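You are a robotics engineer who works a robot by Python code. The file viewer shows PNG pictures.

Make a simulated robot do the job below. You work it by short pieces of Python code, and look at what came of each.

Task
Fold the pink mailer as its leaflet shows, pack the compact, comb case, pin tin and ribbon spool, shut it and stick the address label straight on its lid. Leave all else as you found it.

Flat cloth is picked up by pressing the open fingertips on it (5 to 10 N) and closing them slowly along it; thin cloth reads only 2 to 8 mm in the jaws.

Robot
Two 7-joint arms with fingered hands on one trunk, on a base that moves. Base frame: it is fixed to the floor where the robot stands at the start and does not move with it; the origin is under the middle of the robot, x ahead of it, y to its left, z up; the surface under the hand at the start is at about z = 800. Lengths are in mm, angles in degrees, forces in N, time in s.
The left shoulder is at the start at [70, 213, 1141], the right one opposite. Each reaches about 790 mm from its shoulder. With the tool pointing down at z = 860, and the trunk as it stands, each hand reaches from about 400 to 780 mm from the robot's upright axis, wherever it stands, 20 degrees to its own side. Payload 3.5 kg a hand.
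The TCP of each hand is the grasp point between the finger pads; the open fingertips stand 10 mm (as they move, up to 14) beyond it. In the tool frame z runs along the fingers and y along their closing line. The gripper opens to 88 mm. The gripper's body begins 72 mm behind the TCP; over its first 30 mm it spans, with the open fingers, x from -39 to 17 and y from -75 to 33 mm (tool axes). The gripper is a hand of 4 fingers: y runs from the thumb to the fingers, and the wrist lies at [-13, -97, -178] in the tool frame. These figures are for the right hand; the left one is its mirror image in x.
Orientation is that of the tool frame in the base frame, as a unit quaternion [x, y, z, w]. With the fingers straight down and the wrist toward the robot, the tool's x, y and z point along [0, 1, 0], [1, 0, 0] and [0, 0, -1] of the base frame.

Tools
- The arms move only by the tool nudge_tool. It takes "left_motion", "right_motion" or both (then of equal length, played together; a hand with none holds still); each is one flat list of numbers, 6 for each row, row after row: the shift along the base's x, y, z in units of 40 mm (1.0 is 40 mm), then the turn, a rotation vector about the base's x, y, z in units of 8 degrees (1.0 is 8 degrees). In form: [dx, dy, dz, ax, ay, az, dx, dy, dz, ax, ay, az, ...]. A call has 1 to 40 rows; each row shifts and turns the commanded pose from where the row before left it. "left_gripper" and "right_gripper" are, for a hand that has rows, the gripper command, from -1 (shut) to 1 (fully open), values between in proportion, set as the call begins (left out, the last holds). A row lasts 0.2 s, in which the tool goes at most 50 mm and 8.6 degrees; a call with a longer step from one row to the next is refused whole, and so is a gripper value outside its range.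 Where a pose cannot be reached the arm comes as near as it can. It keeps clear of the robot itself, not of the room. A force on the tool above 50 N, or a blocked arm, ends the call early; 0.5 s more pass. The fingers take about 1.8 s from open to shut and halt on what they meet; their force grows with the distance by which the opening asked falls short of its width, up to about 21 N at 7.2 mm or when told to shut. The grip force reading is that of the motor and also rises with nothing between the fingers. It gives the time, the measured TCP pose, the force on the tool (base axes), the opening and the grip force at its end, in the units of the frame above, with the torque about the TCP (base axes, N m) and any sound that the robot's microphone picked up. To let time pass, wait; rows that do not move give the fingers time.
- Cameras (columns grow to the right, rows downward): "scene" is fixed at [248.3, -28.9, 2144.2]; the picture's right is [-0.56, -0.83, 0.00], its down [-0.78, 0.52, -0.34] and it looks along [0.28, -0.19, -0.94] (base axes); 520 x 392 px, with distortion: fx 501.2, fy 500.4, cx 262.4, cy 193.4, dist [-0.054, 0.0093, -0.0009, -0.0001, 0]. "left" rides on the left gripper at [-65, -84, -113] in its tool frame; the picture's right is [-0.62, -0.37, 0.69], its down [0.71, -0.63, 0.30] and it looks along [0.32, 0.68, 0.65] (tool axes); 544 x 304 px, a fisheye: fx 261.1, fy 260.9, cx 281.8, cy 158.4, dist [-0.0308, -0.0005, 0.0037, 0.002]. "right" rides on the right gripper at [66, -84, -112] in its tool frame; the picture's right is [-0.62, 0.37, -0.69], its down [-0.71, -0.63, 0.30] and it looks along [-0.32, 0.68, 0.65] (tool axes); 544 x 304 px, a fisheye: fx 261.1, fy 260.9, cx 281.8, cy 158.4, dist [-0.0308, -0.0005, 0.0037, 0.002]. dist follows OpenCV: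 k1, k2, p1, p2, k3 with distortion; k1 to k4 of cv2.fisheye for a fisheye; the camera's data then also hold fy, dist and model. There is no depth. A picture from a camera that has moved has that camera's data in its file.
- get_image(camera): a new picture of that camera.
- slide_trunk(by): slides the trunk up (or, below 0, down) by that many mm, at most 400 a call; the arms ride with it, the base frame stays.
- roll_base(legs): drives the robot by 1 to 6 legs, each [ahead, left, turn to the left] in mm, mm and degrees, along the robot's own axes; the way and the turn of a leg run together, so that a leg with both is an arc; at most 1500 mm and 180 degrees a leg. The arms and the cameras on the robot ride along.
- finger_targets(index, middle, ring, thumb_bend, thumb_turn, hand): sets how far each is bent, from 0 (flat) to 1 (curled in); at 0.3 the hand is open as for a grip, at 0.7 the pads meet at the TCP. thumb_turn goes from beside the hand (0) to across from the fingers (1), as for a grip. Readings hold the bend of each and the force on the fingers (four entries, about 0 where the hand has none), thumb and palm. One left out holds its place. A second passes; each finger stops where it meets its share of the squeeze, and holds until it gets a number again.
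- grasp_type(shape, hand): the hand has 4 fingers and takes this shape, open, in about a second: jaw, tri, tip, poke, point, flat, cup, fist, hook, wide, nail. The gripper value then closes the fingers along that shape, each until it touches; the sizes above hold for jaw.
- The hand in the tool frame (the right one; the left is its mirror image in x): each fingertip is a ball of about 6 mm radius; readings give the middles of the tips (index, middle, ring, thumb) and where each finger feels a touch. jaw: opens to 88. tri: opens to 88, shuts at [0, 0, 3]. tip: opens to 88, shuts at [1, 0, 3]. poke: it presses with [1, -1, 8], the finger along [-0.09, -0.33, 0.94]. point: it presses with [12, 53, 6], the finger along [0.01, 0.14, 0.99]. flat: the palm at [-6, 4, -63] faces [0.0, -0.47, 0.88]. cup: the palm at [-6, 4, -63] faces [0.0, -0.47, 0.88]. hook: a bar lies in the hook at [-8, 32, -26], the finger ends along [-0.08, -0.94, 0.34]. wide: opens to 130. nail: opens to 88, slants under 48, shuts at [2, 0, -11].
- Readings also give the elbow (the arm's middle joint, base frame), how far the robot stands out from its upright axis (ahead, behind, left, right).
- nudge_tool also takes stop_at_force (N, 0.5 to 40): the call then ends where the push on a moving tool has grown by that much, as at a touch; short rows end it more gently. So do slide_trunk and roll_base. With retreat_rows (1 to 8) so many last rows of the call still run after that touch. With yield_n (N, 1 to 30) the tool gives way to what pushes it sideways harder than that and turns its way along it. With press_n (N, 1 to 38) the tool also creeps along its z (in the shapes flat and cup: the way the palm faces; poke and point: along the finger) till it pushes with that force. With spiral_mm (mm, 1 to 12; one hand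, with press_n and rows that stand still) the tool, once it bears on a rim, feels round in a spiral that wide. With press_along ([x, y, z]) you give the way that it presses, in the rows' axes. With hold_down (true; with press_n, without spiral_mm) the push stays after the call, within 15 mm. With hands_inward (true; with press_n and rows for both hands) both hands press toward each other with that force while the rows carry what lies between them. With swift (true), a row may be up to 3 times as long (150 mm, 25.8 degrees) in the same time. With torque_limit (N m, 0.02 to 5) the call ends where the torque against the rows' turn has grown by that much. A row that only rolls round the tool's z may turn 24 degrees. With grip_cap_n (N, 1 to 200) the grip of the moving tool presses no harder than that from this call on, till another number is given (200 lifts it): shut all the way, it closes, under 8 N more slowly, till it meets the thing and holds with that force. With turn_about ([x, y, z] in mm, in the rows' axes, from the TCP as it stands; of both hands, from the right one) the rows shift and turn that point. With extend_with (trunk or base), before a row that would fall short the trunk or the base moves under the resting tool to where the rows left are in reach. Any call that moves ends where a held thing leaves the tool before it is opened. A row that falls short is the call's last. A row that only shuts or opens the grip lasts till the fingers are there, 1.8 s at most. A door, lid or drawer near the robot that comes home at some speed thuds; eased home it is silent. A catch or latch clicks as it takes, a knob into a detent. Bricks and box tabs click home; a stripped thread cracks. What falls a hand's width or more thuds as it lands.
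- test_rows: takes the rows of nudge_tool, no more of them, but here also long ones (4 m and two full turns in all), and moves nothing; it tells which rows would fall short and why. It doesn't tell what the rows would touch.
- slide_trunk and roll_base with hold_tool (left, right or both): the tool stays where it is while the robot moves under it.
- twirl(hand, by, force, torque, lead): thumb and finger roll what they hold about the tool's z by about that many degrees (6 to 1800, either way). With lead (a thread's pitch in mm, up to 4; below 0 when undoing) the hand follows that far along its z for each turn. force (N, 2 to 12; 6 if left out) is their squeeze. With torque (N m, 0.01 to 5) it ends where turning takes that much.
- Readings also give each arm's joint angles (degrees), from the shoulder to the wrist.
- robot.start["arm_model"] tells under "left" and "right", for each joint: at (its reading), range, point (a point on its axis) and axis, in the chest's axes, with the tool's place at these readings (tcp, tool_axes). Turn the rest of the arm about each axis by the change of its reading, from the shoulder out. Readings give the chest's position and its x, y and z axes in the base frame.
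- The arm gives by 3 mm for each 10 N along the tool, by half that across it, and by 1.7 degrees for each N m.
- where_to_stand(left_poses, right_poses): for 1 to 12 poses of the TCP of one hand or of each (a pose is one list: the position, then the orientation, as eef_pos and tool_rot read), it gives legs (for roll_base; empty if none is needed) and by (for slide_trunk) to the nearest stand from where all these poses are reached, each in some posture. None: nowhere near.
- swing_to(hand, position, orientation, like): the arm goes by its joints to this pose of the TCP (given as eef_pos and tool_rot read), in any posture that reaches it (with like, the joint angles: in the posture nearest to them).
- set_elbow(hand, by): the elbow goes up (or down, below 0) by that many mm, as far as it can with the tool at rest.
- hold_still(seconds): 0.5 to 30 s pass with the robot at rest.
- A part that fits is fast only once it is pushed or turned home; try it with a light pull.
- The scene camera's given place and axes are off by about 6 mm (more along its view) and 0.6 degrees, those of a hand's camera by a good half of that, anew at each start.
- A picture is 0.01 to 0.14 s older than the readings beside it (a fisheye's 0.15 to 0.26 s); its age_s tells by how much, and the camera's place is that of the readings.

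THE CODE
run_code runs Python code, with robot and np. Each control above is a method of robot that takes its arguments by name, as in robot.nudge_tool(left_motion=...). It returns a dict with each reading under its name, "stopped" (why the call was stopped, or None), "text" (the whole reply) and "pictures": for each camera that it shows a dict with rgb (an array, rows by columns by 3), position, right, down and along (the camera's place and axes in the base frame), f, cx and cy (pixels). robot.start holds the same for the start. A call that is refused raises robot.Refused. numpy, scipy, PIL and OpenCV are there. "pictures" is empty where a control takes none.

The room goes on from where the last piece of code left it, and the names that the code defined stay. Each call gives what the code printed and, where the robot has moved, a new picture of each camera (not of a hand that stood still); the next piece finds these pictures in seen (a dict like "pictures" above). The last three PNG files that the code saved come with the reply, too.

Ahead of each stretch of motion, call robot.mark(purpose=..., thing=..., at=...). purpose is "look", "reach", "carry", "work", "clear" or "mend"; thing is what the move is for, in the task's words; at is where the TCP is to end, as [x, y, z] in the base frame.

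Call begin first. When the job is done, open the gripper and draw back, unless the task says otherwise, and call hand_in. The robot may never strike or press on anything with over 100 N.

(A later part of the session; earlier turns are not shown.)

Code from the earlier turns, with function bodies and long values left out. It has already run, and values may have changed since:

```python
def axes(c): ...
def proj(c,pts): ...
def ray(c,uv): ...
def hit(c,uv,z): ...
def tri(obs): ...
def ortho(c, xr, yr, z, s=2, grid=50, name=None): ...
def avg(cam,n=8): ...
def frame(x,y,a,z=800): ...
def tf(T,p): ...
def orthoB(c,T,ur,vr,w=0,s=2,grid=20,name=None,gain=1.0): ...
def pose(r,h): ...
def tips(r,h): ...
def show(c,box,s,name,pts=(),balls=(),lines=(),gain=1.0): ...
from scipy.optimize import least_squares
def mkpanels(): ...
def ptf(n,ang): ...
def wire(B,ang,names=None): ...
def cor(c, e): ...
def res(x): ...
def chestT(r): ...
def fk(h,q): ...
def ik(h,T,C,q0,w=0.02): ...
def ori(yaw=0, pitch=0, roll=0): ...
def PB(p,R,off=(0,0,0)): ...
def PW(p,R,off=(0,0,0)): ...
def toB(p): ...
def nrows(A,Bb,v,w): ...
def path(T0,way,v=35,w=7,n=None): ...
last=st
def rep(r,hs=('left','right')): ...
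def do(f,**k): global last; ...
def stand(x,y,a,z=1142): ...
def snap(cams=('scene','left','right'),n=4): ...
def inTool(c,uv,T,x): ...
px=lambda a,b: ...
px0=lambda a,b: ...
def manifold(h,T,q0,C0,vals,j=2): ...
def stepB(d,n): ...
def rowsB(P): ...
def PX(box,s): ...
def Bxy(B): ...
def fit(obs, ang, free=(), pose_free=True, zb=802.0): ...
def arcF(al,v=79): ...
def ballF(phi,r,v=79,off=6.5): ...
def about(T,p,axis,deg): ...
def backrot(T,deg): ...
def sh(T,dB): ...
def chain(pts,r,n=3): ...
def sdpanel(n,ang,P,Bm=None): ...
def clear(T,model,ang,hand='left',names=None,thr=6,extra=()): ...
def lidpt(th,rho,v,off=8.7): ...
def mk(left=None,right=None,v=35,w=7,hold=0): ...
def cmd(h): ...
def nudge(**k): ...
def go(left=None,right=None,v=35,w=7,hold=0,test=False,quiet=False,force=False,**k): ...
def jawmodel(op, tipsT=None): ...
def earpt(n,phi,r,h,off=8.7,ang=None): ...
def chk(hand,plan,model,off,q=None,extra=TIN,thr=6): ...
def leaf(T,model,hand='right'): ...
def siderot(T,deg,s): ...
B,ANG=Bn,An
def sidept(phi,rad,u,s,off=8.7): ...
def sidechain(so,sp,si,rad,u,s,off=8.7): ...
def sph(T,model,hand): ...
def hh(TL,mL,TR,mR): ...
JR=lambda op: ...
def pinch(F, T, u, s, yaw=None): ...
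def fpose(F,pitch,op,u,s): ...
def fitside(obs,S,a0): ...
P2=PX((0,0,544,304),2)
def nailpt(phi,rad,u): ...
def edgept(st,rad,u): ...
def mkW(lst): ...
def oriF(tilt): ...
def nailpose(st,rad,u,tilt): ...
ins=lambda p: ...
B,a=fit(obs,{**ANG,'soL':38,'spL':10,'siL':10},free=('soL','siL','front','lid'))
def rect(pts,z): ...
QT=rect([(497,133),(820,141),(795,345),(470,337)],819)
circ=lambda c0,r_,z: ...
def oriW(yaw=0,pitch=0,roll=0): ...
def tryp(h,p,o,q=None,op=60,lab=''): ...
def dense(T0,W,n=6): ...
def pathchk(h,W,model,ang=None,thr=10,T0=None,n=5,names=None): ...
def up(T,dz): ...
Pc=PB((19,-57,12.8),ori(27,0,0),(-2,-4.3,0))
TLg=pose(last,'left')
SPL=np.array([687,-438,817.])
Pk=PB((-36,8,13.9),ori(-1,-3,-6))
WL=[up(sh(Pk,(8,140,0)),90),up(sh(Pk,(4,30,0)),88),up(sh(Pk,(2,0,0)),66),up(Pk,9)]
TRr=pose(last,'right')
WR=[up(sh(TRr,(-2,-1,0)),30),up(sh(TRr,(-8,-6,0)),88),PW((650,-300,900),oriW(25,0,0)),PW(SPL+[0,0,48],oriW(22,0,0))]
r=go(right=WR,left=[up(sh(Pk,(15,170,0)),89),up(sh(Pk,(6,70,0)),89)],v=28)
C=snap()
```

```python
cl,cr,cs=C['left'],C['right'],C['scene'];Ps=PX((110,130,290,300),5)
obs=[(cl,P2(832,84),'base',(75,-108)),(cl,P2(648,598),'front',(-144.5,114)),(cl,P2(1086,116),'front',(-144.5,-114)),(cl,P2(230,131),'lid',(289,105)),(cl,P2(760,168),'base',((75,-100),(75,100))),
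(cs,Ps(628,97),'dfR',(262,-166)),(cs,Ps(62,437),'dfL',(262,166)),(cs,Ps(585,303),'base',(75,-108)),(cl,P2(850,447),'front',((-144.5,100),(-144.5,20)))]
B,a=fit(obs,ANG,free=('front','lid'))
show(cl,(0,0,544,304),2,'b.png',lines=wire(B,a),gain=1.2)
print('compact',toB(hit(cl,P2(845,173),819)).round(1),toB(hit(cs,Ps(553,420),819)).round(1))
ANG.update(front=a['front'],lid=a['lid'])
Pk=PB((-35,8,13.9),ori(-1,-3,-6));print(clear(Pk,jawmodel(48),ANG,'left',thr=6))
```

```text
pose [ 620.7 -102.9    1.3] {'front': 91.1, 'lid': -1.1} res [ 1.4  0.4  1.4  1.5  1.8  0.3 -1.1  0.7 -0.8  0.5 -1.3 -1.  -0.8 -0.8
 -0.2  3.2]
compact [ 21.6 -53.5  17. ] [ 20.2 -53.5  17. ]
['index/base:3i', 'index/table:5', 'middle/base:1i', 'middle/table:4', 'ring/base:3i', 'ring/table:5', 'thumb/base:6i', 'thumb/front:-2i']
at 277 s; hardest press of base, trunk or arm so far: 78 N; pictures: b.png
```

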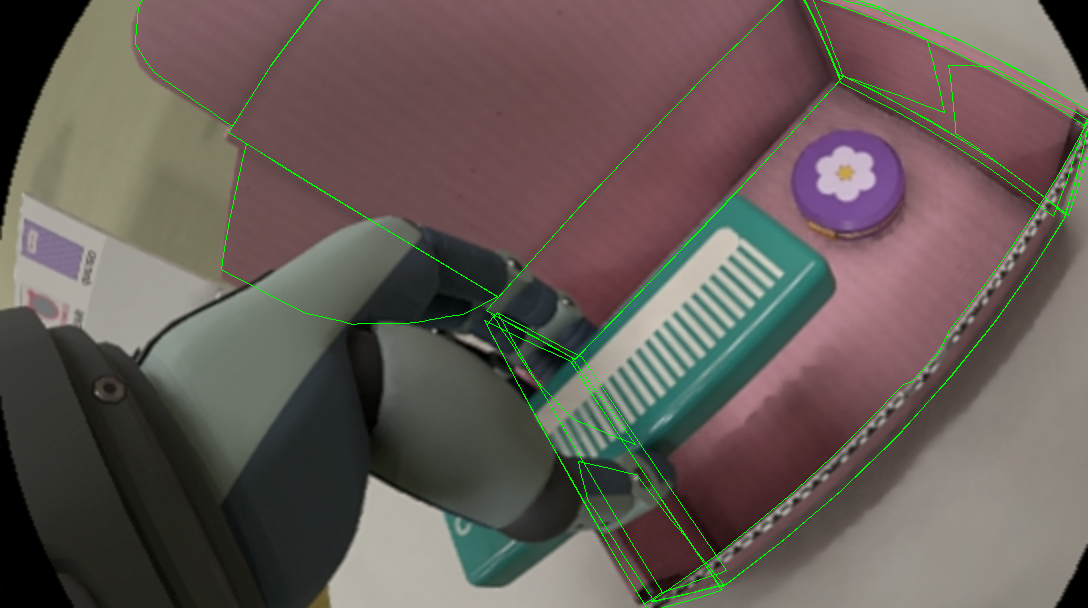

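```python
Pk=PB((-31,8,14.5),ori(-1,-6,-6));print(clear(Pk,jawmodel(47),ANG,'left',thr=6))
WL=[up(sh(Pk,(3,14,0)),82),up(sh(Pk,(2,0,0)),58),up(Pk,8)]
robot.mark(purpose='carry',thing='comb case',at=Pk[:3,3].round().tolist())
r=go(left=WL,v=20)
r=nudge(left_motion=stepB((0,0,-10),3),stop_at_force=2.5);rep(r,('left',))
robot.mark(purpose='clear',thing='comb case',at=up(pose(last,'left'),85)[:3,3].round().tolist())
r=nudge(left_motion=[0]*6,left_gripper=2*48/88-1);rep(r,('left',))
C=snap(('left',))
show(C['left'],(0,0,544,304),2,'b.png',lines=wire(B,ANG),gain=1.2)
```

```text
['index/base:2i', 'index/table:4', 'middle/base:1i', 'middle/table:3', 'ring/base:2i', 'ring/table:5', 'thumb/front:5i']
t 278.6 stopped: None
left W [586.3 -95.8 823.9] B [-34.2   7.9  21.9] ypr [-0.7 -5.8 -5.7] F [0.6, -1.1, -1.2] open 33.7 ff [5.9, 3.1, 1.1, 0.1, 10.2, 0.0]
   tipsB [[-12.3, 2.0, 16.4], [-11.5, 15.6, 15.9], [-10.8, 30.9, 17.5], [-59.8, 6.7, 21.1]] q [116.1, -13.5, 47.6, 112.8, 44.6, 23.3, 26.0] elb [496.1, 70.4, 1252.5]
  > left_touch: [[-4.8, 18.6, 2.9], [9.1, 19.6, 3.3], [23.5, 18.4, -0.3], [-0.8, -20.5, 3.7]]
t 279.9 stopped: stopped in row 3 (left hand): the force on the tool changed by as much as was asked; the commanded pose now lies on the row's line, as far along as the tool got
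left W [588.  -94.6 816.8] B [-32.5   9.1  14.8] ypr [-0.7 -5.7 -5.6] F [1.2, -0.5, -0.1] open 34.1 ff [6.2, 3.1, 1.1, 0.1, 10.2, 0.0]
   tipsB [[-10.6, 3.2, 9.3], [-9.8, 16.8, 8.8], [-9.1, 32.1, 10.5], [-58.1, 7.9, 14.0]] q [114.8, -12.9, 47.8, 112.3, 45.2, 24.2, 25.1] elb [496.0, 76.2, 1243.2]
  > left_touch: [[-4.9, 18.4, 2.6], [9.5, 18.8, 3.1], [23.5, 18.3, -0.2], [0.5, -20.6, 3.3]]
t 282.4 stopped: None
left W [586.4 -93.9 817.6] B [-34.1   9.8  15.6] ypr [-0.7 -5.8 -5.7] F [0.6, -0.4, 1.5] open 47.9 ff [0.1, 1.1, 0.0, 0.1, 0.7, 0.0]
   tipsB [[-4.7, 4.2, 11.0], [-3.8, 17.6, 7.8], [-4.6, 31.7, 10.4], [-65.0, 11.1, 16.3]] q [115.0, -12.8, 47.8, 112.7, 45.3, 24.3, 25.3] elb [496.3, 73.8, 1244.7]
  > left_mean force: [0.55, -0.2, 0.58]
  > left_touch: [-, [13.7, 30.0, 10.0], -, [-0.2, -44.1, -14.1]]
  > right_mean force: [0.0, -0.07, -0.07]
at 282 s; hardest press of base, trunk or arm so far: 78 N; pictures: scene, left, b.png
```

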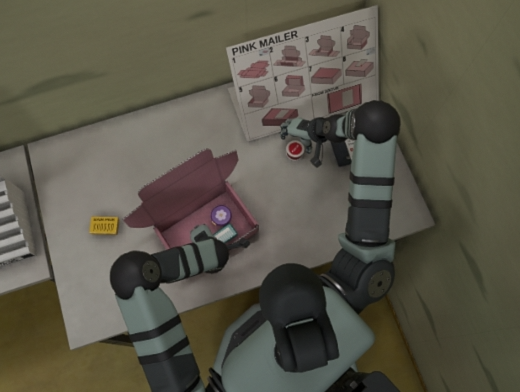

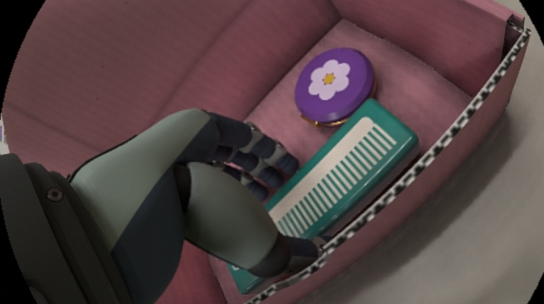

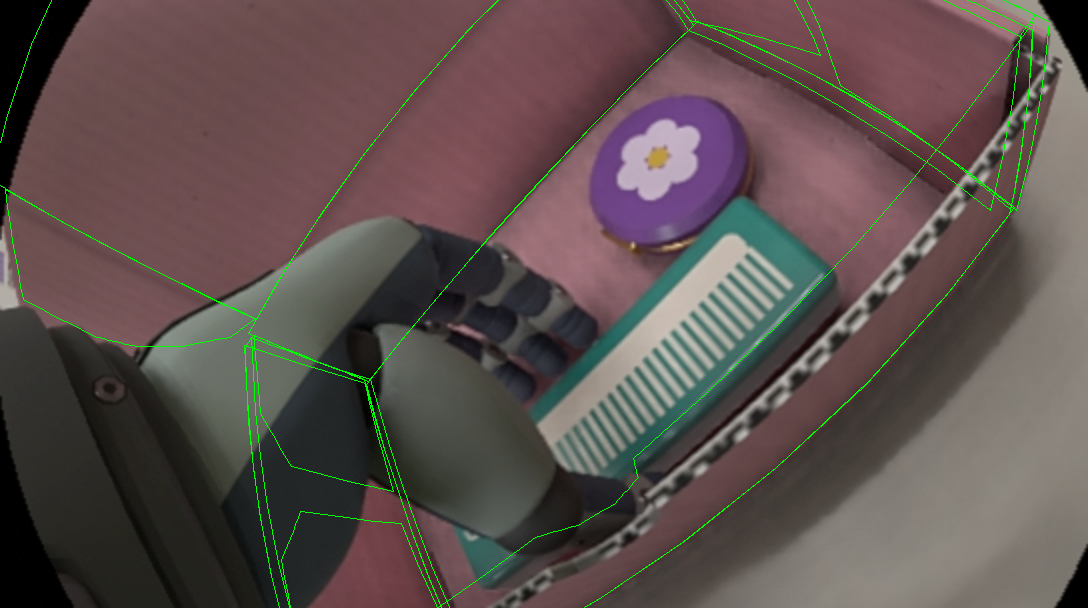

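```python
TLr=pose(last,'left');TIN0=np.array([793.6,128.5,814.0]);OT=oriW(-35,0,0)
WL=[up(sh(TLr,(2.5,0,0)),20),up(sh(TLr,(6,6,0)),86),PW((640,60,905),oriW(-12,-3,-3)),PW((740,135,885),oriW(-28,0,0)),PW(TIN0+[0,0,36],OT)]
pathchk('left',WL,jawmodel(50),thr=12,n=3)
OS=oriW(18,0,5);TS=PW((686.5,-438.3,824.5),OS,(-2,0,0))
print(leaf(TS,jawmodel(70),'right'))
robot.mark(purpose='reach',thing='pin tin and ribbon spool',at=WL[-1][:3,3].round().tolist())
r=go(left=WL,right=[up(TS,25),TS],v=26,right_gripper=2*72/88-1)
C=snap()
show(C['left'],(0,0,544,304),2,'b.png',lines=[np.r_[QT,QT[:1]]],gain=1.2)
show(C['right'],(150,100,400,304),4,'a.png',gain=1.2)
show(C['scene'],(110,130,290,300),5,'c.png',lines=wire(B,ANG))
```

```text
left 0.0 [587. -94. 824.] [116. -12.  48. 112.  45.  23.  25.] 0.0 elb [ 496.   77. 1249.] ['index/base:10i', 'middle/base:8i', 'middle/table:11', 'ring/base:10i', 'thumb/front:2i']
left 0.3333333333333333 [588. -94. 831.] [117. -12.  49. 113.  46.  22.  25.] 0.0 elb [ 495.   79. 1254.] ['thumb/front:3i']
left 0.6666666666666666 [589. -94. 838.] [118. -12.  50. 113.  46.  21.  25.] 0.0 elb [ 493.   80. 1259.] ['thumb/front:4i']
left 1.0 [590. -92. 860.] [121. -10.  52. 115.  47.  19.  25.] 0.0 elb [ 486.   88. 1276.] ['thumb/front:5i']
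left 1.3333333333333333 [591. -90. 882.] [124.  -8.  54. 116.  47.  16.  25.] 0.0 elb [ 478.   96. 1292.] ['thumb/front:10i']
left 1.6666666666666667 [592. -88. 904.] [128.  -6.  56. 118.  48.  13.  24.] 0.0 elb [ 469.  105. 1308.] []
left 2.6666666666666665 [640.  60. 905.] [129.  23.  38. 120.  29.  15. -22.] 0.0 elb [ 440.  254. 1299.] []
left 3.0 [673.  85. 898.] [126.  26.  35. 112.  23.  10. -36.] 0.0 elb [ 440.  270. 1284.] ['index/dfL:7i']
left 3.6666666666666665 [740. 135. 885.] [119.  27.  31.  92.  11.  -5. -56.] 0.0 elb [ 452.  280. 1251.] []
left 4.666666666666667 [794. 128. 850.] [106.  20.  32.  70.   5. -17. -61.] 0.0 elb [ 488.  247. 1200.] []
(31, 'ring')
t 286.4 stopped: None
left W [795.9 130.  850.2] B [180.6 228.8  48.2] ypr [-36.3   0.2  -0.1] F [0.6, 0.2, 0.1] open 48.3 ff [0.1, 0.0, 0.0, 0.0, 0.0, 0.0]
   tipsB [[201.5, 207.1, 46.2], [210.6, 219.5, 45.5], [217.7, 229.3, 48.3], [157.4, 246.8, 45.8]] q [107.0, 19.8, 31.2, 70.2, 4.4, -17.4, -60.7] elb [488.0, 247.1, 1203.2]
right W [ 687.2 -435.2  824. ] B [  58.7 -333.7   22. ] ypr [16.6 -0.1  4.8] F [-0.4, 0.5, -0.2] open 71.8 ff [0.1, 0.1, 0.0, 0.0, 0.1, 0.1]
   tipsB [[97.9, -316.4, 18.6], [101.2, -330.5, 18.7], [106.0, -344.0, 20.3], [16.9, -345.6, 19.9]] q [129.5, 37.7, -26.7, 104.9, -32.2, 4.0, -50.4] elb [493.1, -460.3, 1267.9]
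at 286 s; hardest press of base, trunk or arm so far: 78 N; pictures: scene, right, left, b.png, a.png, c.png
```

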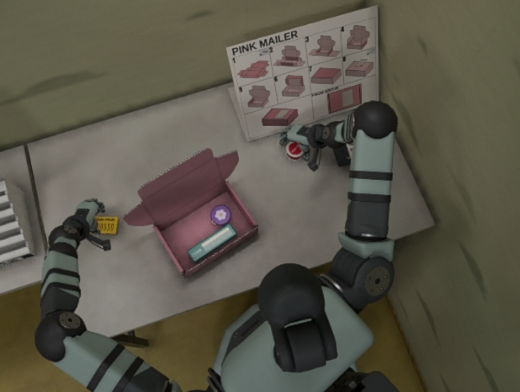

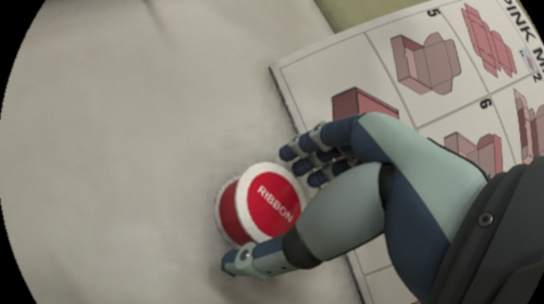

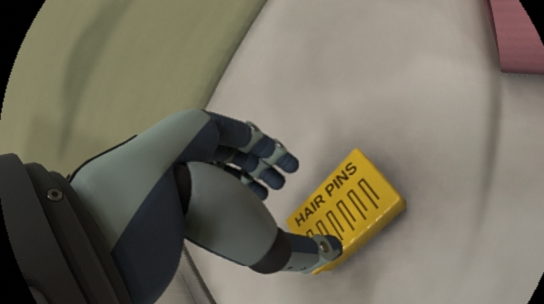

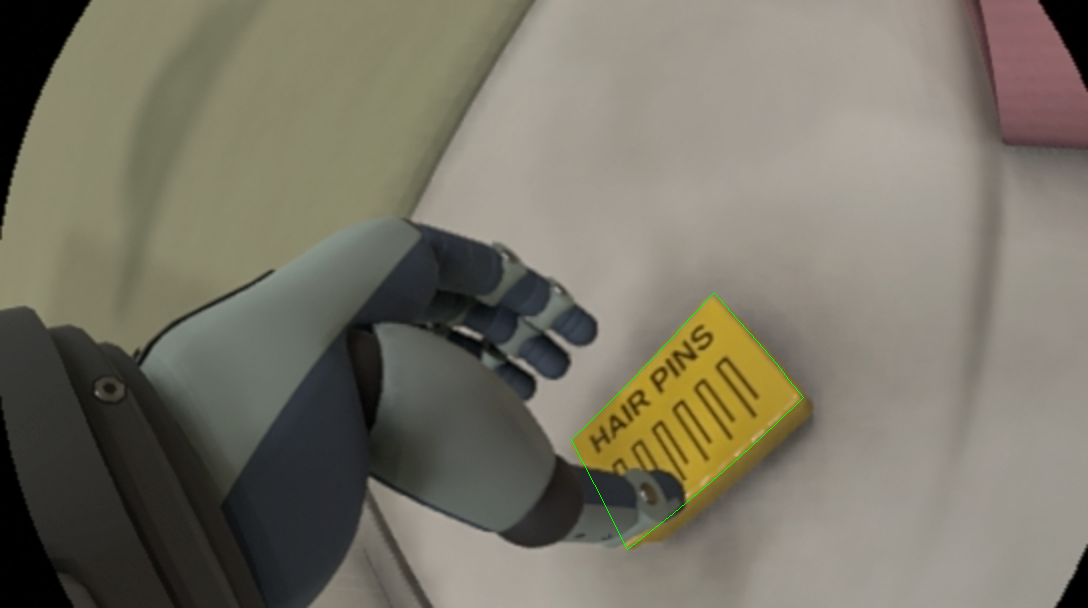

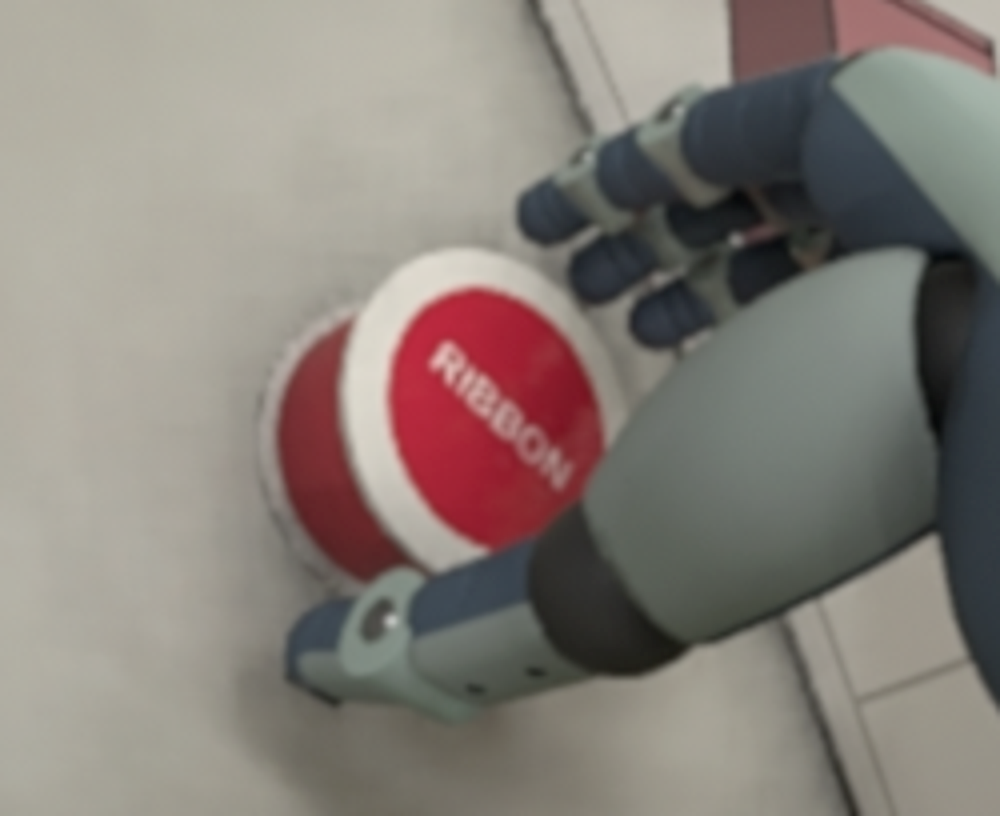

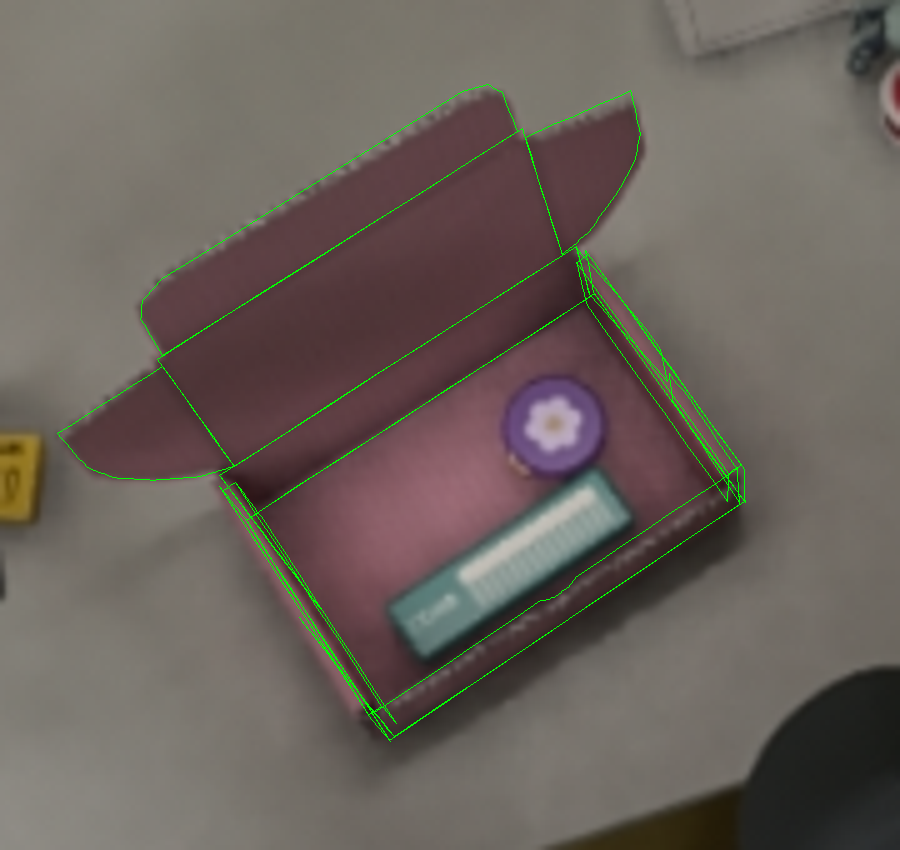

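```python
TL=PW((793.4,128.7,814.0),OT,(2,0,0))
robot.mark(purpose='reach',thing='pin tin',at=TL[:3,3].round().tolist())
r=go(left=TL,v=8,left_gripper=2*68/88-1,stop_at_force=8,quiet=True)
r=nudge(left_motion=[0]*42,right_motion=[0]*42,left_gripper=-1,right_gripper=-1,grip_cap_n=10);rep(r)
print(r['left_fingertips'],r['right_fingertips'])
```

```text
t 291.4 stopped: None
left W [792.6 126.2 813.2] B [177.2 225.   11.2] ypr [-36.2  -0.   -0.3] F [1.0, -0.5, 0.7] open 39.2 ff [5.6, 3.5, 1.6, 0.0, 10.6, 0.0]
   tipsB [[192.2, 207.0, 8.1], [200.4, 218.8, 8.4], [209.5, 230.4, 11.7], [151.3, 242.1, 9.5]] q [102.0, 18.7, 30.8, 68.1, 2.2, -14.8, -61.3] elb [492.9, 242.9, 1180.5]
right W [ 686.3 -435.5  822.5] B [  57.8 -334.    20.5] ypr [16.6 -0.3  4.9] F [0.4, -0.6, -1.2] open 39.0 ff [6.1, 3.9, 1.0, 0.0, 10.5, 0.0]
   tipsB [[81.3, -321.6, 18.1], [85.7, -335.8, 15.2], [84.2, -349.6, 18.4], [31.4, -342.6, 18.5]] q [129.4, 37.7, -26.6, 104.8, -32.2, 3.9, -50.3] elb [498.9, -458.3, 1268.1]
  > left_mean force: [-0.13, -0.14, 0.01]
  > left_touch: [[-5.5, 19.3, 3.5], [9.6, 18.9, 2.6], [23.1, 19.3, -1.8], [-0.3, -28.0, 0.4]]
  > right_mean force: [-0.04, -0.02, -0.16]
  > right_touch: [[4.8, 23.3, 0.4], [-8.5, 22.1, 2.4], [-21.0, 17.7, -3.1], [0.5, -24.7, -2.0]]
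[[-5.7, 22.8, 3.1], [8.7, 22.4, 2.8], [23.4, 22.9, -0.6], [-1.5, -31.0, 1.7]] [[5.0, 26.0, 2.7], [-10.1, 26.2, 4.3], [-22.5, 20.8, 0.1], [-0.9, -27.8, 2.1]]
at 291 s; hardest press of base, trunk or arm so far: 78 N; pictures: scene, right, left
```

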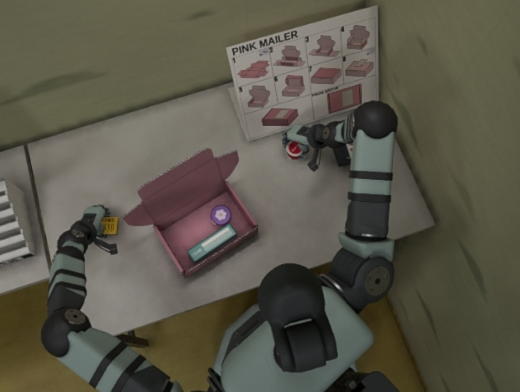

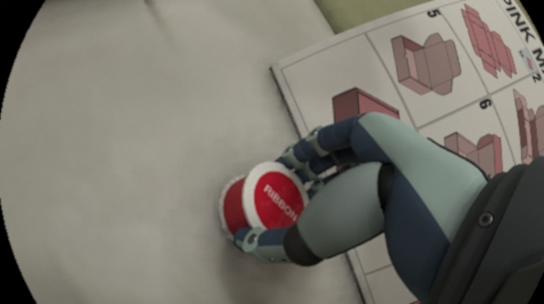

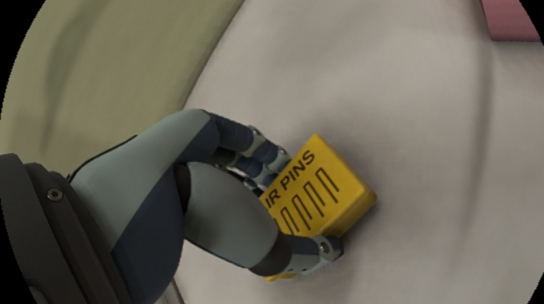

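```python
C=snap(n=6);cl,cr,cs=C['left'],C['right'],C['scene']
show(cl,(240,120,400,295),5,'b.png',gain=1.2)
show(cr,(200,140,330,270),6,'a.png',gain=1.2)
orthoB(cs,B,(-100,100),(-135,135),16,4,20,'c.png',1.3)
```

```text
at 291 s; hardest press of base, trunk or arm so far: 78 N; pictures: b.png, a.png, c.png
```

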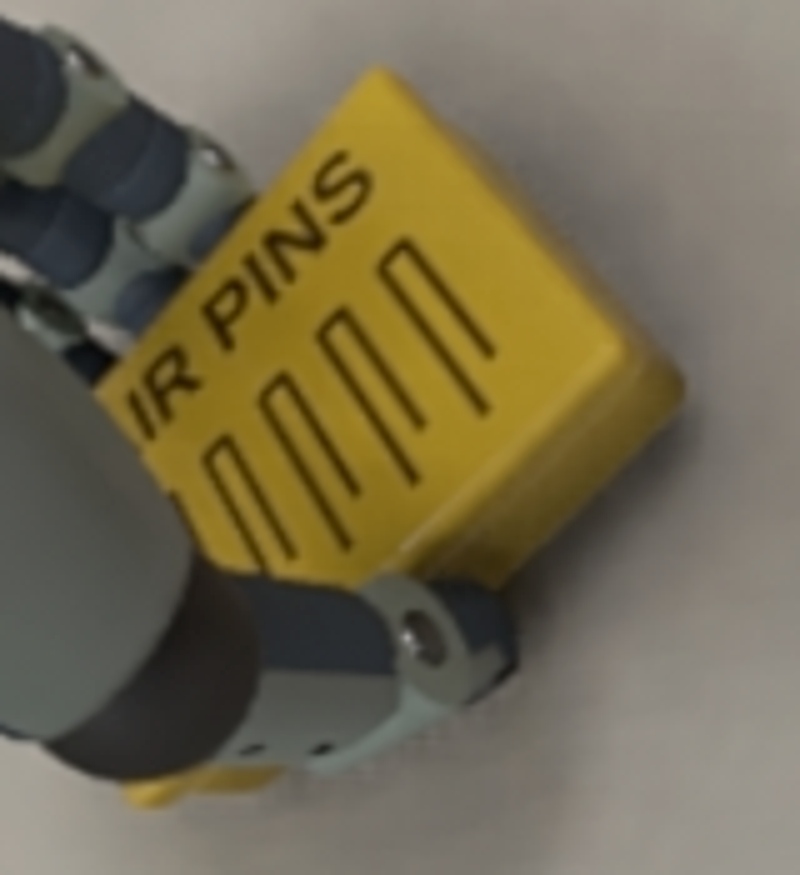

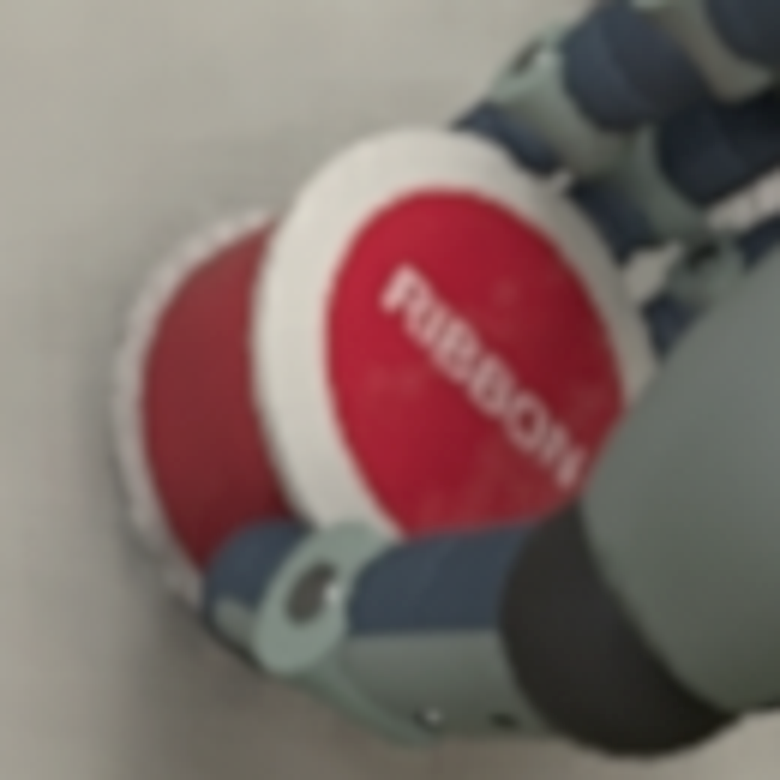

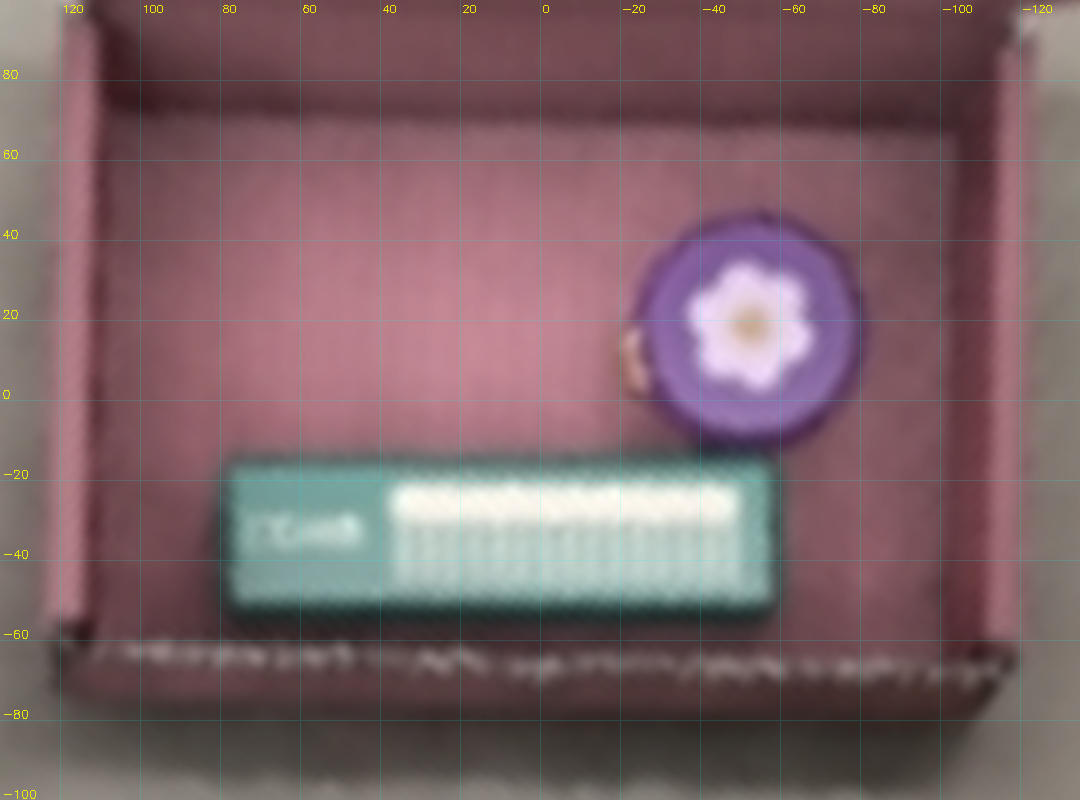

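```python
B=frame(620.6,-100.9,0.1,802.);ANG.update(front=86)
P=PX((240,120,400,295),5);TLg=pose(last,'left');Q=tf(np.linalg.inv(TLg),[hit(cl,P(*p),819.5) for p in[(378,64),(630,345),(128,805)]]);print(Q.round(1))
tinoff=(Q[0]+Q[2])/2;tinoff[2]=0;print(tinoff)
P=PX((200,140,330,270),6);TRg=pose(last,'right');Q=np.array([hit(cr,P(*p),828) for p in[(410,127),(252,330),(655,350),(300,510),(560,180)]])
f=least_squares(lambda x:np.linalg.norm(Q[:,:2]-x[:2],axis=1)-x[2],[687,-438,25]);print(f.x,f.fun.round(1))
spoff=tf(np.linalg.inv(TRg),[f.x[0],f.x[1],800.6]);print(spoff)
Pt=PB((29,60,TLg[2,3]-800.6+1),ori(-89,0,0),tinoff)
WL=[up(TLg,40),PW((735,150,885),oriW(-50,0,0)),PW((655,90,905),oriW(-75,0,0)),up(sh(Pt,(-8,8,0)),88),up(sh(Pt,(-2,0,0)),60),up(Pt,8)]
pathchk('left',WL,jawmodel(42),thr=10,n=4);print(clear(Pt,jawmodel(56),ANG,'left',thr=10))
Ps_=PB((23,5,1),ori(17,-0.3,4.9),spoff);print(toB(Ps_[:3,3]),clear(Ps_,jawmodel(58),ANG,'right',thr=8))
WR=[up(TRg,35),PW((650,-360,885),oriW(17,0,5)),PW((625,-290,905),oriW(17,0,5))]
go(left=WL,right=WR,test=True);go(right=WR+[up(Ps_,85),Ps_],test=True)
```

```text
[[-33.9  22.9  -6.2]
 [-36.  -24.3  -6.1]
 [ 40.2 -25.6  -6.5]]
[ 3.1674601  -1.36819097  0.        ]
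[ 691.11171103 -438.0223328    26.11978773] [-0.3 -0.1 -0.3  0.2  0.6]
[-5.73057019  3.91498504 21.46993673]
left 0.75 [793. 126. 853.] [107.  19.  31.  71.   5. -17. -60.] 0.0 elb [ 488.  247. 1205.] []
left 1.75 [735. 150. 885.] [117.  27.  25.  84.  -0. -24. -73.] 0.0 elb [ 455.  284. 1243.] []
left 2.75 [655.  90. 905.] [126.  26.  23.  99.  -4. -30. -88.] 0.0 elb [ 441.  276. 1280.] []
left 3.75 [638. -34. 904.] [122.  11.  33.  97.  -4. -29. -85.] 0.0 elb [ 478.  204. 1276.] []
left 4.75 [644. -42. 876.] [117.   9.  33.  93.  -5. -27. -86.] 0.0 elb [ 491.  194. 1255.] []
left 5.5 [646. -42. 837.] [111.   8.  31.  90.  -6. -25. -88.] 0.0 elb [ 502.  189. 1227.] ['thumb/spL:10o', 'thumb/siL:9o']
left 5.75 [646. -42. 824.] [109.   7.  31.  89.  -6. -25. -89.] 0.0 elb [ 505.  187. 1217.] ['thumb/beL:9i', 'thumb/spL:7i', 'thumb/siL:5o']
['index/base:4i', 'index/table:6', 'middle/base:4i', 'middle/table:6', 'ring/base:7i', 'ring/table:9', 'thumb/base:4i', 'thumb/beL:8i', 'thumb/spL:8i', 'thumb/siL:4o', 'thumb/table:7']
[18.23254034  7.59526097 22.90115693] []
13 every row is in reach
14 every row is in reach
at 291 s; hardest press of base, trunk or arm so far: 78 N; pictures: scene
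```

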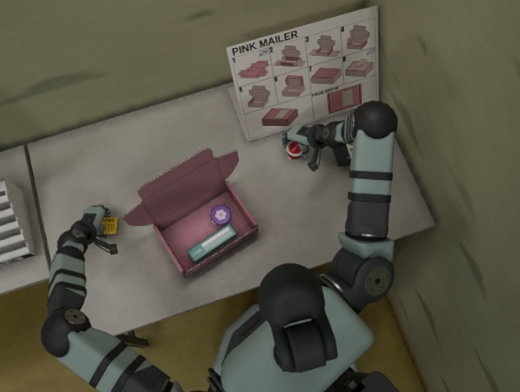

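```python
tinoff=np.array([3.0,-3.5,0]);Pt=PB((29,59,TLg[2,3]-800.6+1),ori(-89,0,0),tinoff)
WL=[up(TLg,40),PW((735,150,885),oriW(-50,0,0)),PW((655,90,905),oriW(-75,0,0)),up(sh(Pt,(-8,8,0)),88),up(sh(Pt,(-2,0,0)),60),up(Pt,8)]
robot.mark(purpose='carry',thing='pin tin',at=Pt[:3,3].round().tolist())
r=go(left=WL,right=WR,v=26)
r=nudge(left_motion=stepB((0,0,-10),3),stop_at_force=2.5);rep(r,('left',))
C=snap(('left','scene'))
show(C['left'],(0,0,544,304),2,'b.png',lines=wire(B,ANG),gain=1.2)
```

```text
t 295.8 stopped: None
left W [644.6 -44.7 825.6] B [24.1 56.2 23.6] ypr [-89.2  -0.1   0.1] F [-0.2, -0.1, 0.1] open 38.9 ff [5.6, 3.4, 1.7, 0.0, 10.7, 0.0]
   tipsB [[20.0, 33.4, 20.1], [33.7, 33.0, 20.2], [47.8, 33.6, 24.2], [23.9, 87.0, 21.9]] q [109.8, 7.1, 31.0, 90.0, -6.0, -23.8, -89.3] elb [504.6, 187.1, 1223.8]
right W [ 625.  -290.6  908.6] B [   4.1 -189.7  106.6] ypr [16.8  0.1  5.2] F [-0.8, -0.3, -0.4] open 38.9 ff [5.6, 3.7, 1.0, 0.0, 10.1, 0.0]
   tipsB [[26.1, -177.1, 104.1], [32.0, -191.4, 101.5], [30.5, -205.1, 104.5], [-22.3, -198.4, 104.4]] q [147.5, 16.3, -20.5, 137.3, -24.1, 21.0, -37.1] elb [466.9, -365.5, 1369.2]
  > left_touch: [[-5.5, 19.6, 3.4], [9.3, 19.7, 2.6], [22.3, 19.3, -1.9], [0.3, -27.6, 1.3]]
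  > right_touch: [[5.6, 22.6, 0.0], [-8.7, 22.4, 3.3], [-20.7, 18.0, -3.5], [-0.9, -25.2, -1.5]]
t 296.7 stopped: None
left W [647.  -45.8 815.7] B [26.5 55.1 13.7] ypr [-89.2  -0.1   0.1] F [-0.2, 0.2, 0.5] open 38.9 ff [5.6, 3.3, 2.1, 0.1, 11.0, 0.1]
   tipsB [[22.4, 32.3, 10.2], [36.1, 31.9, 10.3], [50.2, 32.5, 14.3], [26.3, 85.9, 12.0]] q [108.2, 6.6, 30.7, 88.5, -6.4, -23.8, -89.7] elb [508.3, 182.0, 1211.2]
  > left_touch: [[-4.9, 18.8, 3.4], [9.4, 19.4, 2.9], [23.6, 19.2, -1.9], [-0.1, -26.7, 1.1]]
  > right_touch: [[4.5, 23.0, 0.5], [-9.2, 22.3, 2.9], [-20.9, 17.5, -2.6], [-1.2, -25.3, -1.5]]
at 297 s; hardest press of base, trunk or arm so far: 78 N; pictures: scene, right, left, b.png
```

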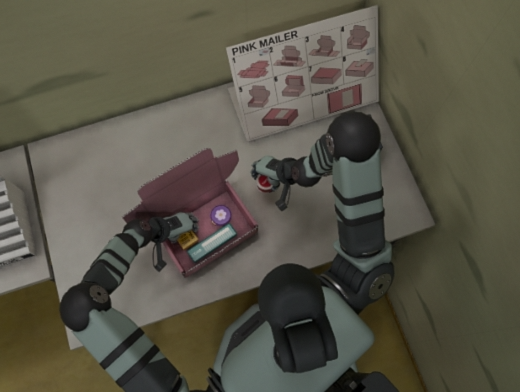

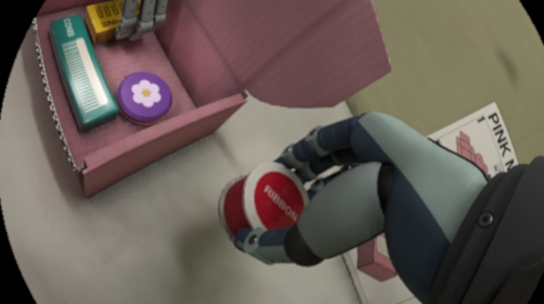

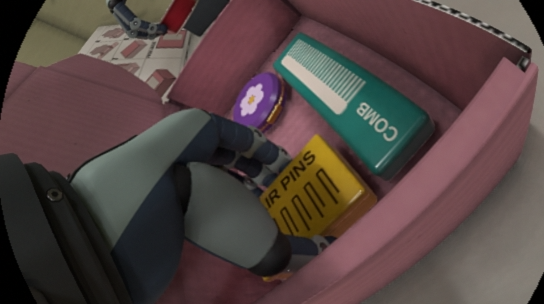

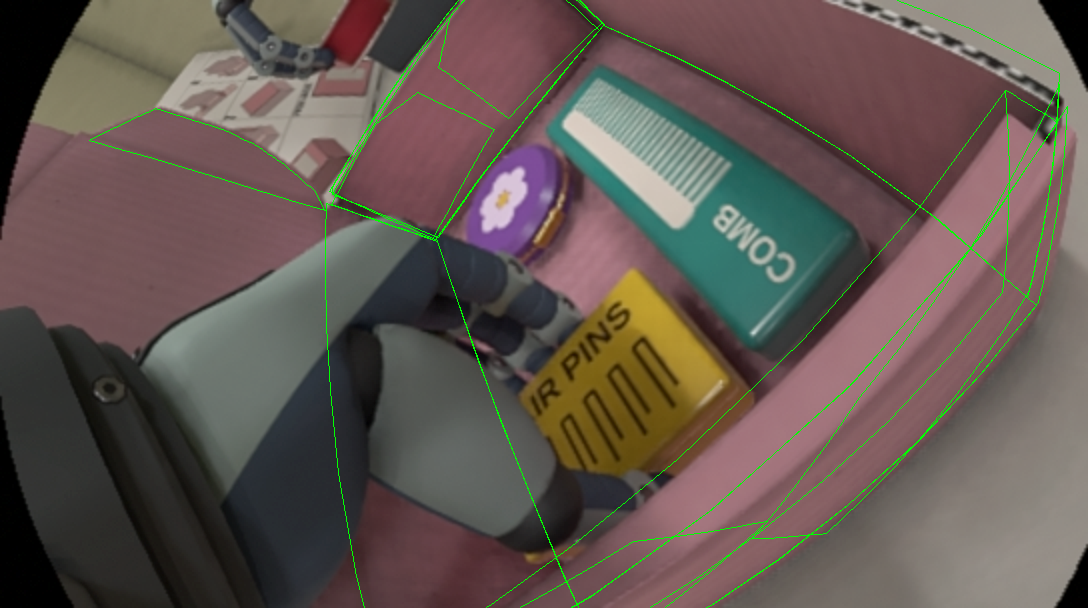

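```python
robot.mark(purpose='clear',thing='pin tin',at=up(pose(last,'left'),85)[:3,3].round().tolist())
r=nudge(left_motion=stepB((0,-1.5,0),2),left_gripper=2*55/88-1);rep(r,('left',))
def jm(op):
    m=jawmodel(op);y=op/2+6;f=(88-op)/88
    m['thumb']=chain([(0,-33+6*f,-34),(0,-45+17*f,-14),(0,-y,1.5)],7)+chain([(-2,-24,-80),(0,-31+6*f,-48)],14);return m
def dfpt(th,r_,s_,side,ang=None,off=8.0):
    n='dfL' if side>0 else 'dfR'
    return tf(ptf(n,{**(ANG if ang is None else ang),n:th}),[141.8+s_,side*(103.7+r_),-0.35-off])
IX=lambda op,h:np.array([-5. if h=='left' else 5.,op/2+6,2.5])
ANG.update(lid=-0.5)
q=np.array(last['left_joint angles']);DL=[]
for th,ld,r_,yaw in[(-22,0,46,-72),(-5,3,45,-72),(20,9,45,-72),(45,8,45,-72),(70,4,45,-72),(95,0,45,-66),(118,-4,46,-56),(136,-6,47,-42)]:
    A={**ANG,'lid':ld,'dfL':th};p=dfpt(th,r_,60,1,A);T=PB(p,ori(yaw,33,0),IX(36,'left'));q,e,pp=ik('left',T,chestT(last),q);DL.append(T)
    print(th,p.round(),q.round(),round(e,1),clear(T,jm(36),A,'left',thr=6))
TLr=pose(last,'left')
WL=[up(sh(TLr,(-1,-2,0)),25),up(sh(TLr,(-8,0,0)),90),PB((25,165,120),ori(-82,12,0)),PB((75,222,120),ori(-75,28,0)),sh(DL[0],(3,32,0)),DL[0]]
pathchk('left',WL,jm(55),thr=6,n=4)
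spoff=np.array([-2,-0.5,21.5]);Ps_=PB((24,5.5,1),ori(17,-0.3,4.9),spoff);print(clear(Ps_,jm(60),ANG,'right',thr=8))
```

```text
t 298.2 stopped: None
left W [646.3 -47.4 814.8] B [25.8 53.5 12.8] ypr [-89.2  -0.1   0.1] F [0.4, 0.7, -0.2] open 55.2 ff [0.0, 0.0, 0.0, 0.0, 0.3, 0.1]
   tipsB [[21.9, 20.9, 8.2], [36.0, 20.3, 9.3], [49.3, 20.4, 13.0], [25.2, 89.0, 10.8]] q [108.0, 6.2, 30.8, 88.3, -6.3, -23.6, -89.5] elb [507.6, 180.1, 1213.9]
  > right_touch: [[5.7, 23.0, 0.4], [-9.1, 21.5, 3.3], [-20.8, 18.1, -3.1], [-1.6, -24.1, -2.2]]
-22 [111. 143. 126.] [ 99.  36.  43.  77. -27. -39. -86.] 0.0 ['index/dfL:-8o', 'middle/dfL:0o']
-5 [ 96. 148. 128.] [101.  39.  41.  82. -27. -38. -87.] 0.0 ['index/dfL:-7o']
20 [ 70. 149. 128.] [104.  42.  37.  90. -26. -35. -91.] 0.0 ['index/dfL:0o']
45 [ 52. 142. 127.] [106.  44.  36.  95. -25. -32. -93.] 0.0 ['index/dfL:0o']
70 [ 42. 128. 129.] [108.  43.  35.  99. -24. -28. -93.] 0.0 ['index/dfL:0o']
95 [ 40. 109. 132.] [109.  44.  35. 106. -23. -17. -93.] 0.0 ['index/dfL:0o', 'middle/dfL:5o']
118 [ 45.  90. 135.] [109.  43.  37. 114. -22.   1. -92.] 0.0 ['index/dfL:0o', 'middle/dfL:2o', 'ring/dfL:5o']
136 [ 53.  76. 135.] [107.  41.  39. 122. -22.  24. -90.] 0.0 ['index/dfL:0o', 'middle/dfL:1o', 'ring/dfL:3o']
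left 0.75 [645. -49. 840.] [112.   7.  32.  90.  -5. -25. -88.] 0.0 elb [ 503.  185. 1229.] []
left 1.75 [638. -47. 905.] [121.  10.  34.  96.  -4. -28. -84.] 0.0 elb [ 481.  196. 1276.] []
left 2.75 [645.  64. 922.] [122.  32.  26.  99. -12. -35. -92.] 0.0 elb [ 435.  301. 1260.] []
left 3.75 [695. 121. 922.] [107.  43.  35.  81. -24. -46. -89.] 0.0 elb [ 423.  343. 1187.] []
left 4.75 [733.  96. 917.] [ 97.  39.  43.  73. -28. -44. -85.] 0.0 elb [ 443.  327. 1153.] []
left 5.25 [731.  80. 917.] [ 98.  38.  43.  75. -27. -42. -86.] 0.0 elb [ 447.  323. 1157.] ['index/dfL:3o']
left 5.5 [731.  72. 917.] [ 98.  37.  43.  76. -27. -40. -86.] 0.0 elb [ 448.  321. 1158.] ['index/dfL:-0o']
left 5.75 [730.  64. 917.] [ 99.  36.  43.  77. -27. -39. -86.] 0.0 elb [ 450.  319. 1159.] ['index/dfL:-4o', 'palm/dfL:2i']
['middle/back:8i', 'ring/back:4i']
at 298 s; hardest press of base, trunk or arm so far: 78 N; pictures: scene, left
```

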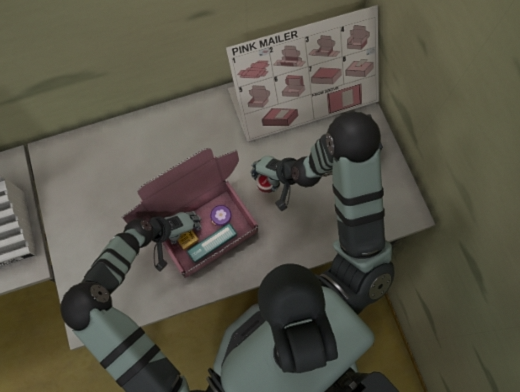

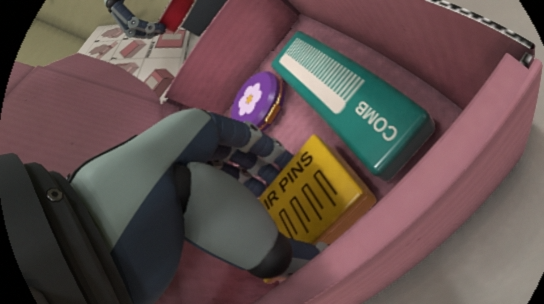

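```python
WL=[up(sh(TLr,(-1,-2,0)),25),up(sh(TLr,(-8,0,0)),90),PB((25,165,120),ori(-84,14,0)),PB((85,215,115),ori(-80,36,0))]
TRs=pose(last,'right')
WR=[TRs,sh(TRs,(0,15,0)),up(sh(Ps_,(-10,-50,0)),82),up(sh(Ps_,(-3,0,0)),70)]
robot.mark(purpose='carry',thing='ribbon spool',at=Ps_[:3,3].round().tolist())
r=go(left=WL[:2],v=24,quiet=True)
r=go(left=WL[2:],right=WR[2:]+[up(Ps_,30)],v=22,left_gripper=2*36/88-1)
C=snap()
orthoB(C['right'],B,(-70,90),(-100,110),18,5,10,'a.png',1.3)
show(C['right'],(0,0,544,304),2,'b.png',lines=wire(B,ANG)+[circ(tf(B,[24,5.5,0]),25,803)],gain=1.2)
show(C['left'],(0,0,544,304),2,'c.png',lines=wire(B,ANG),gain=1.2)
```

```text
t 303.4 stopped: None
left W [702.7 112.3 920.2] B [ 82.5 213.1 118.2] ypr [-80.   36.2   0.2] F [0.1, 0.4, 0.1] open 36.6 ff [0.1, 0.0, 0.0, 0.0, 0.0, 0.1]
   tipsB [[82.4, 191.2, 129.1], [95.8, 193.5, 130.5], [108.7, 197.2, 132.6], [79.3, 231.8, 101.6]] q [94.9, 42.0, 45.1, 71.6, -31.7, -55.3, -87.3] elb [427.4, 339.4, 1143.2]
right W [647.7 -95.7 853.2] B [27.1  5.2 51.2] ypr [17.4  0.1  4.9] F [-0.9, 0.6, -0.5] open 38.9 ff [5.6, 4.0, 1.1, 0.0, 9.9, 0.0]
   tipsB [[49.0, 17.9, 48.6], [54.6, 4.7, 46.8], [53.5, -11.9, 49.2], [0.8, -3.8, 49.0]] q [131.7, -10.9, 16.5, 122.4, 6.5, 29.0, 10.3] elb [501.8, -201.2, 1316.3]
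  > right_touch: [[4.2, 22.4, -0.1], [-7.4, 21.9, 3.5], [-21.2, 17.8, -2.5], [0.5, -25.4, -2.4]]
at 303 s; hardest press of base, trunk or arm so far: 78 N; pictures: scene, right, left, a.png, b.png, c.png
```

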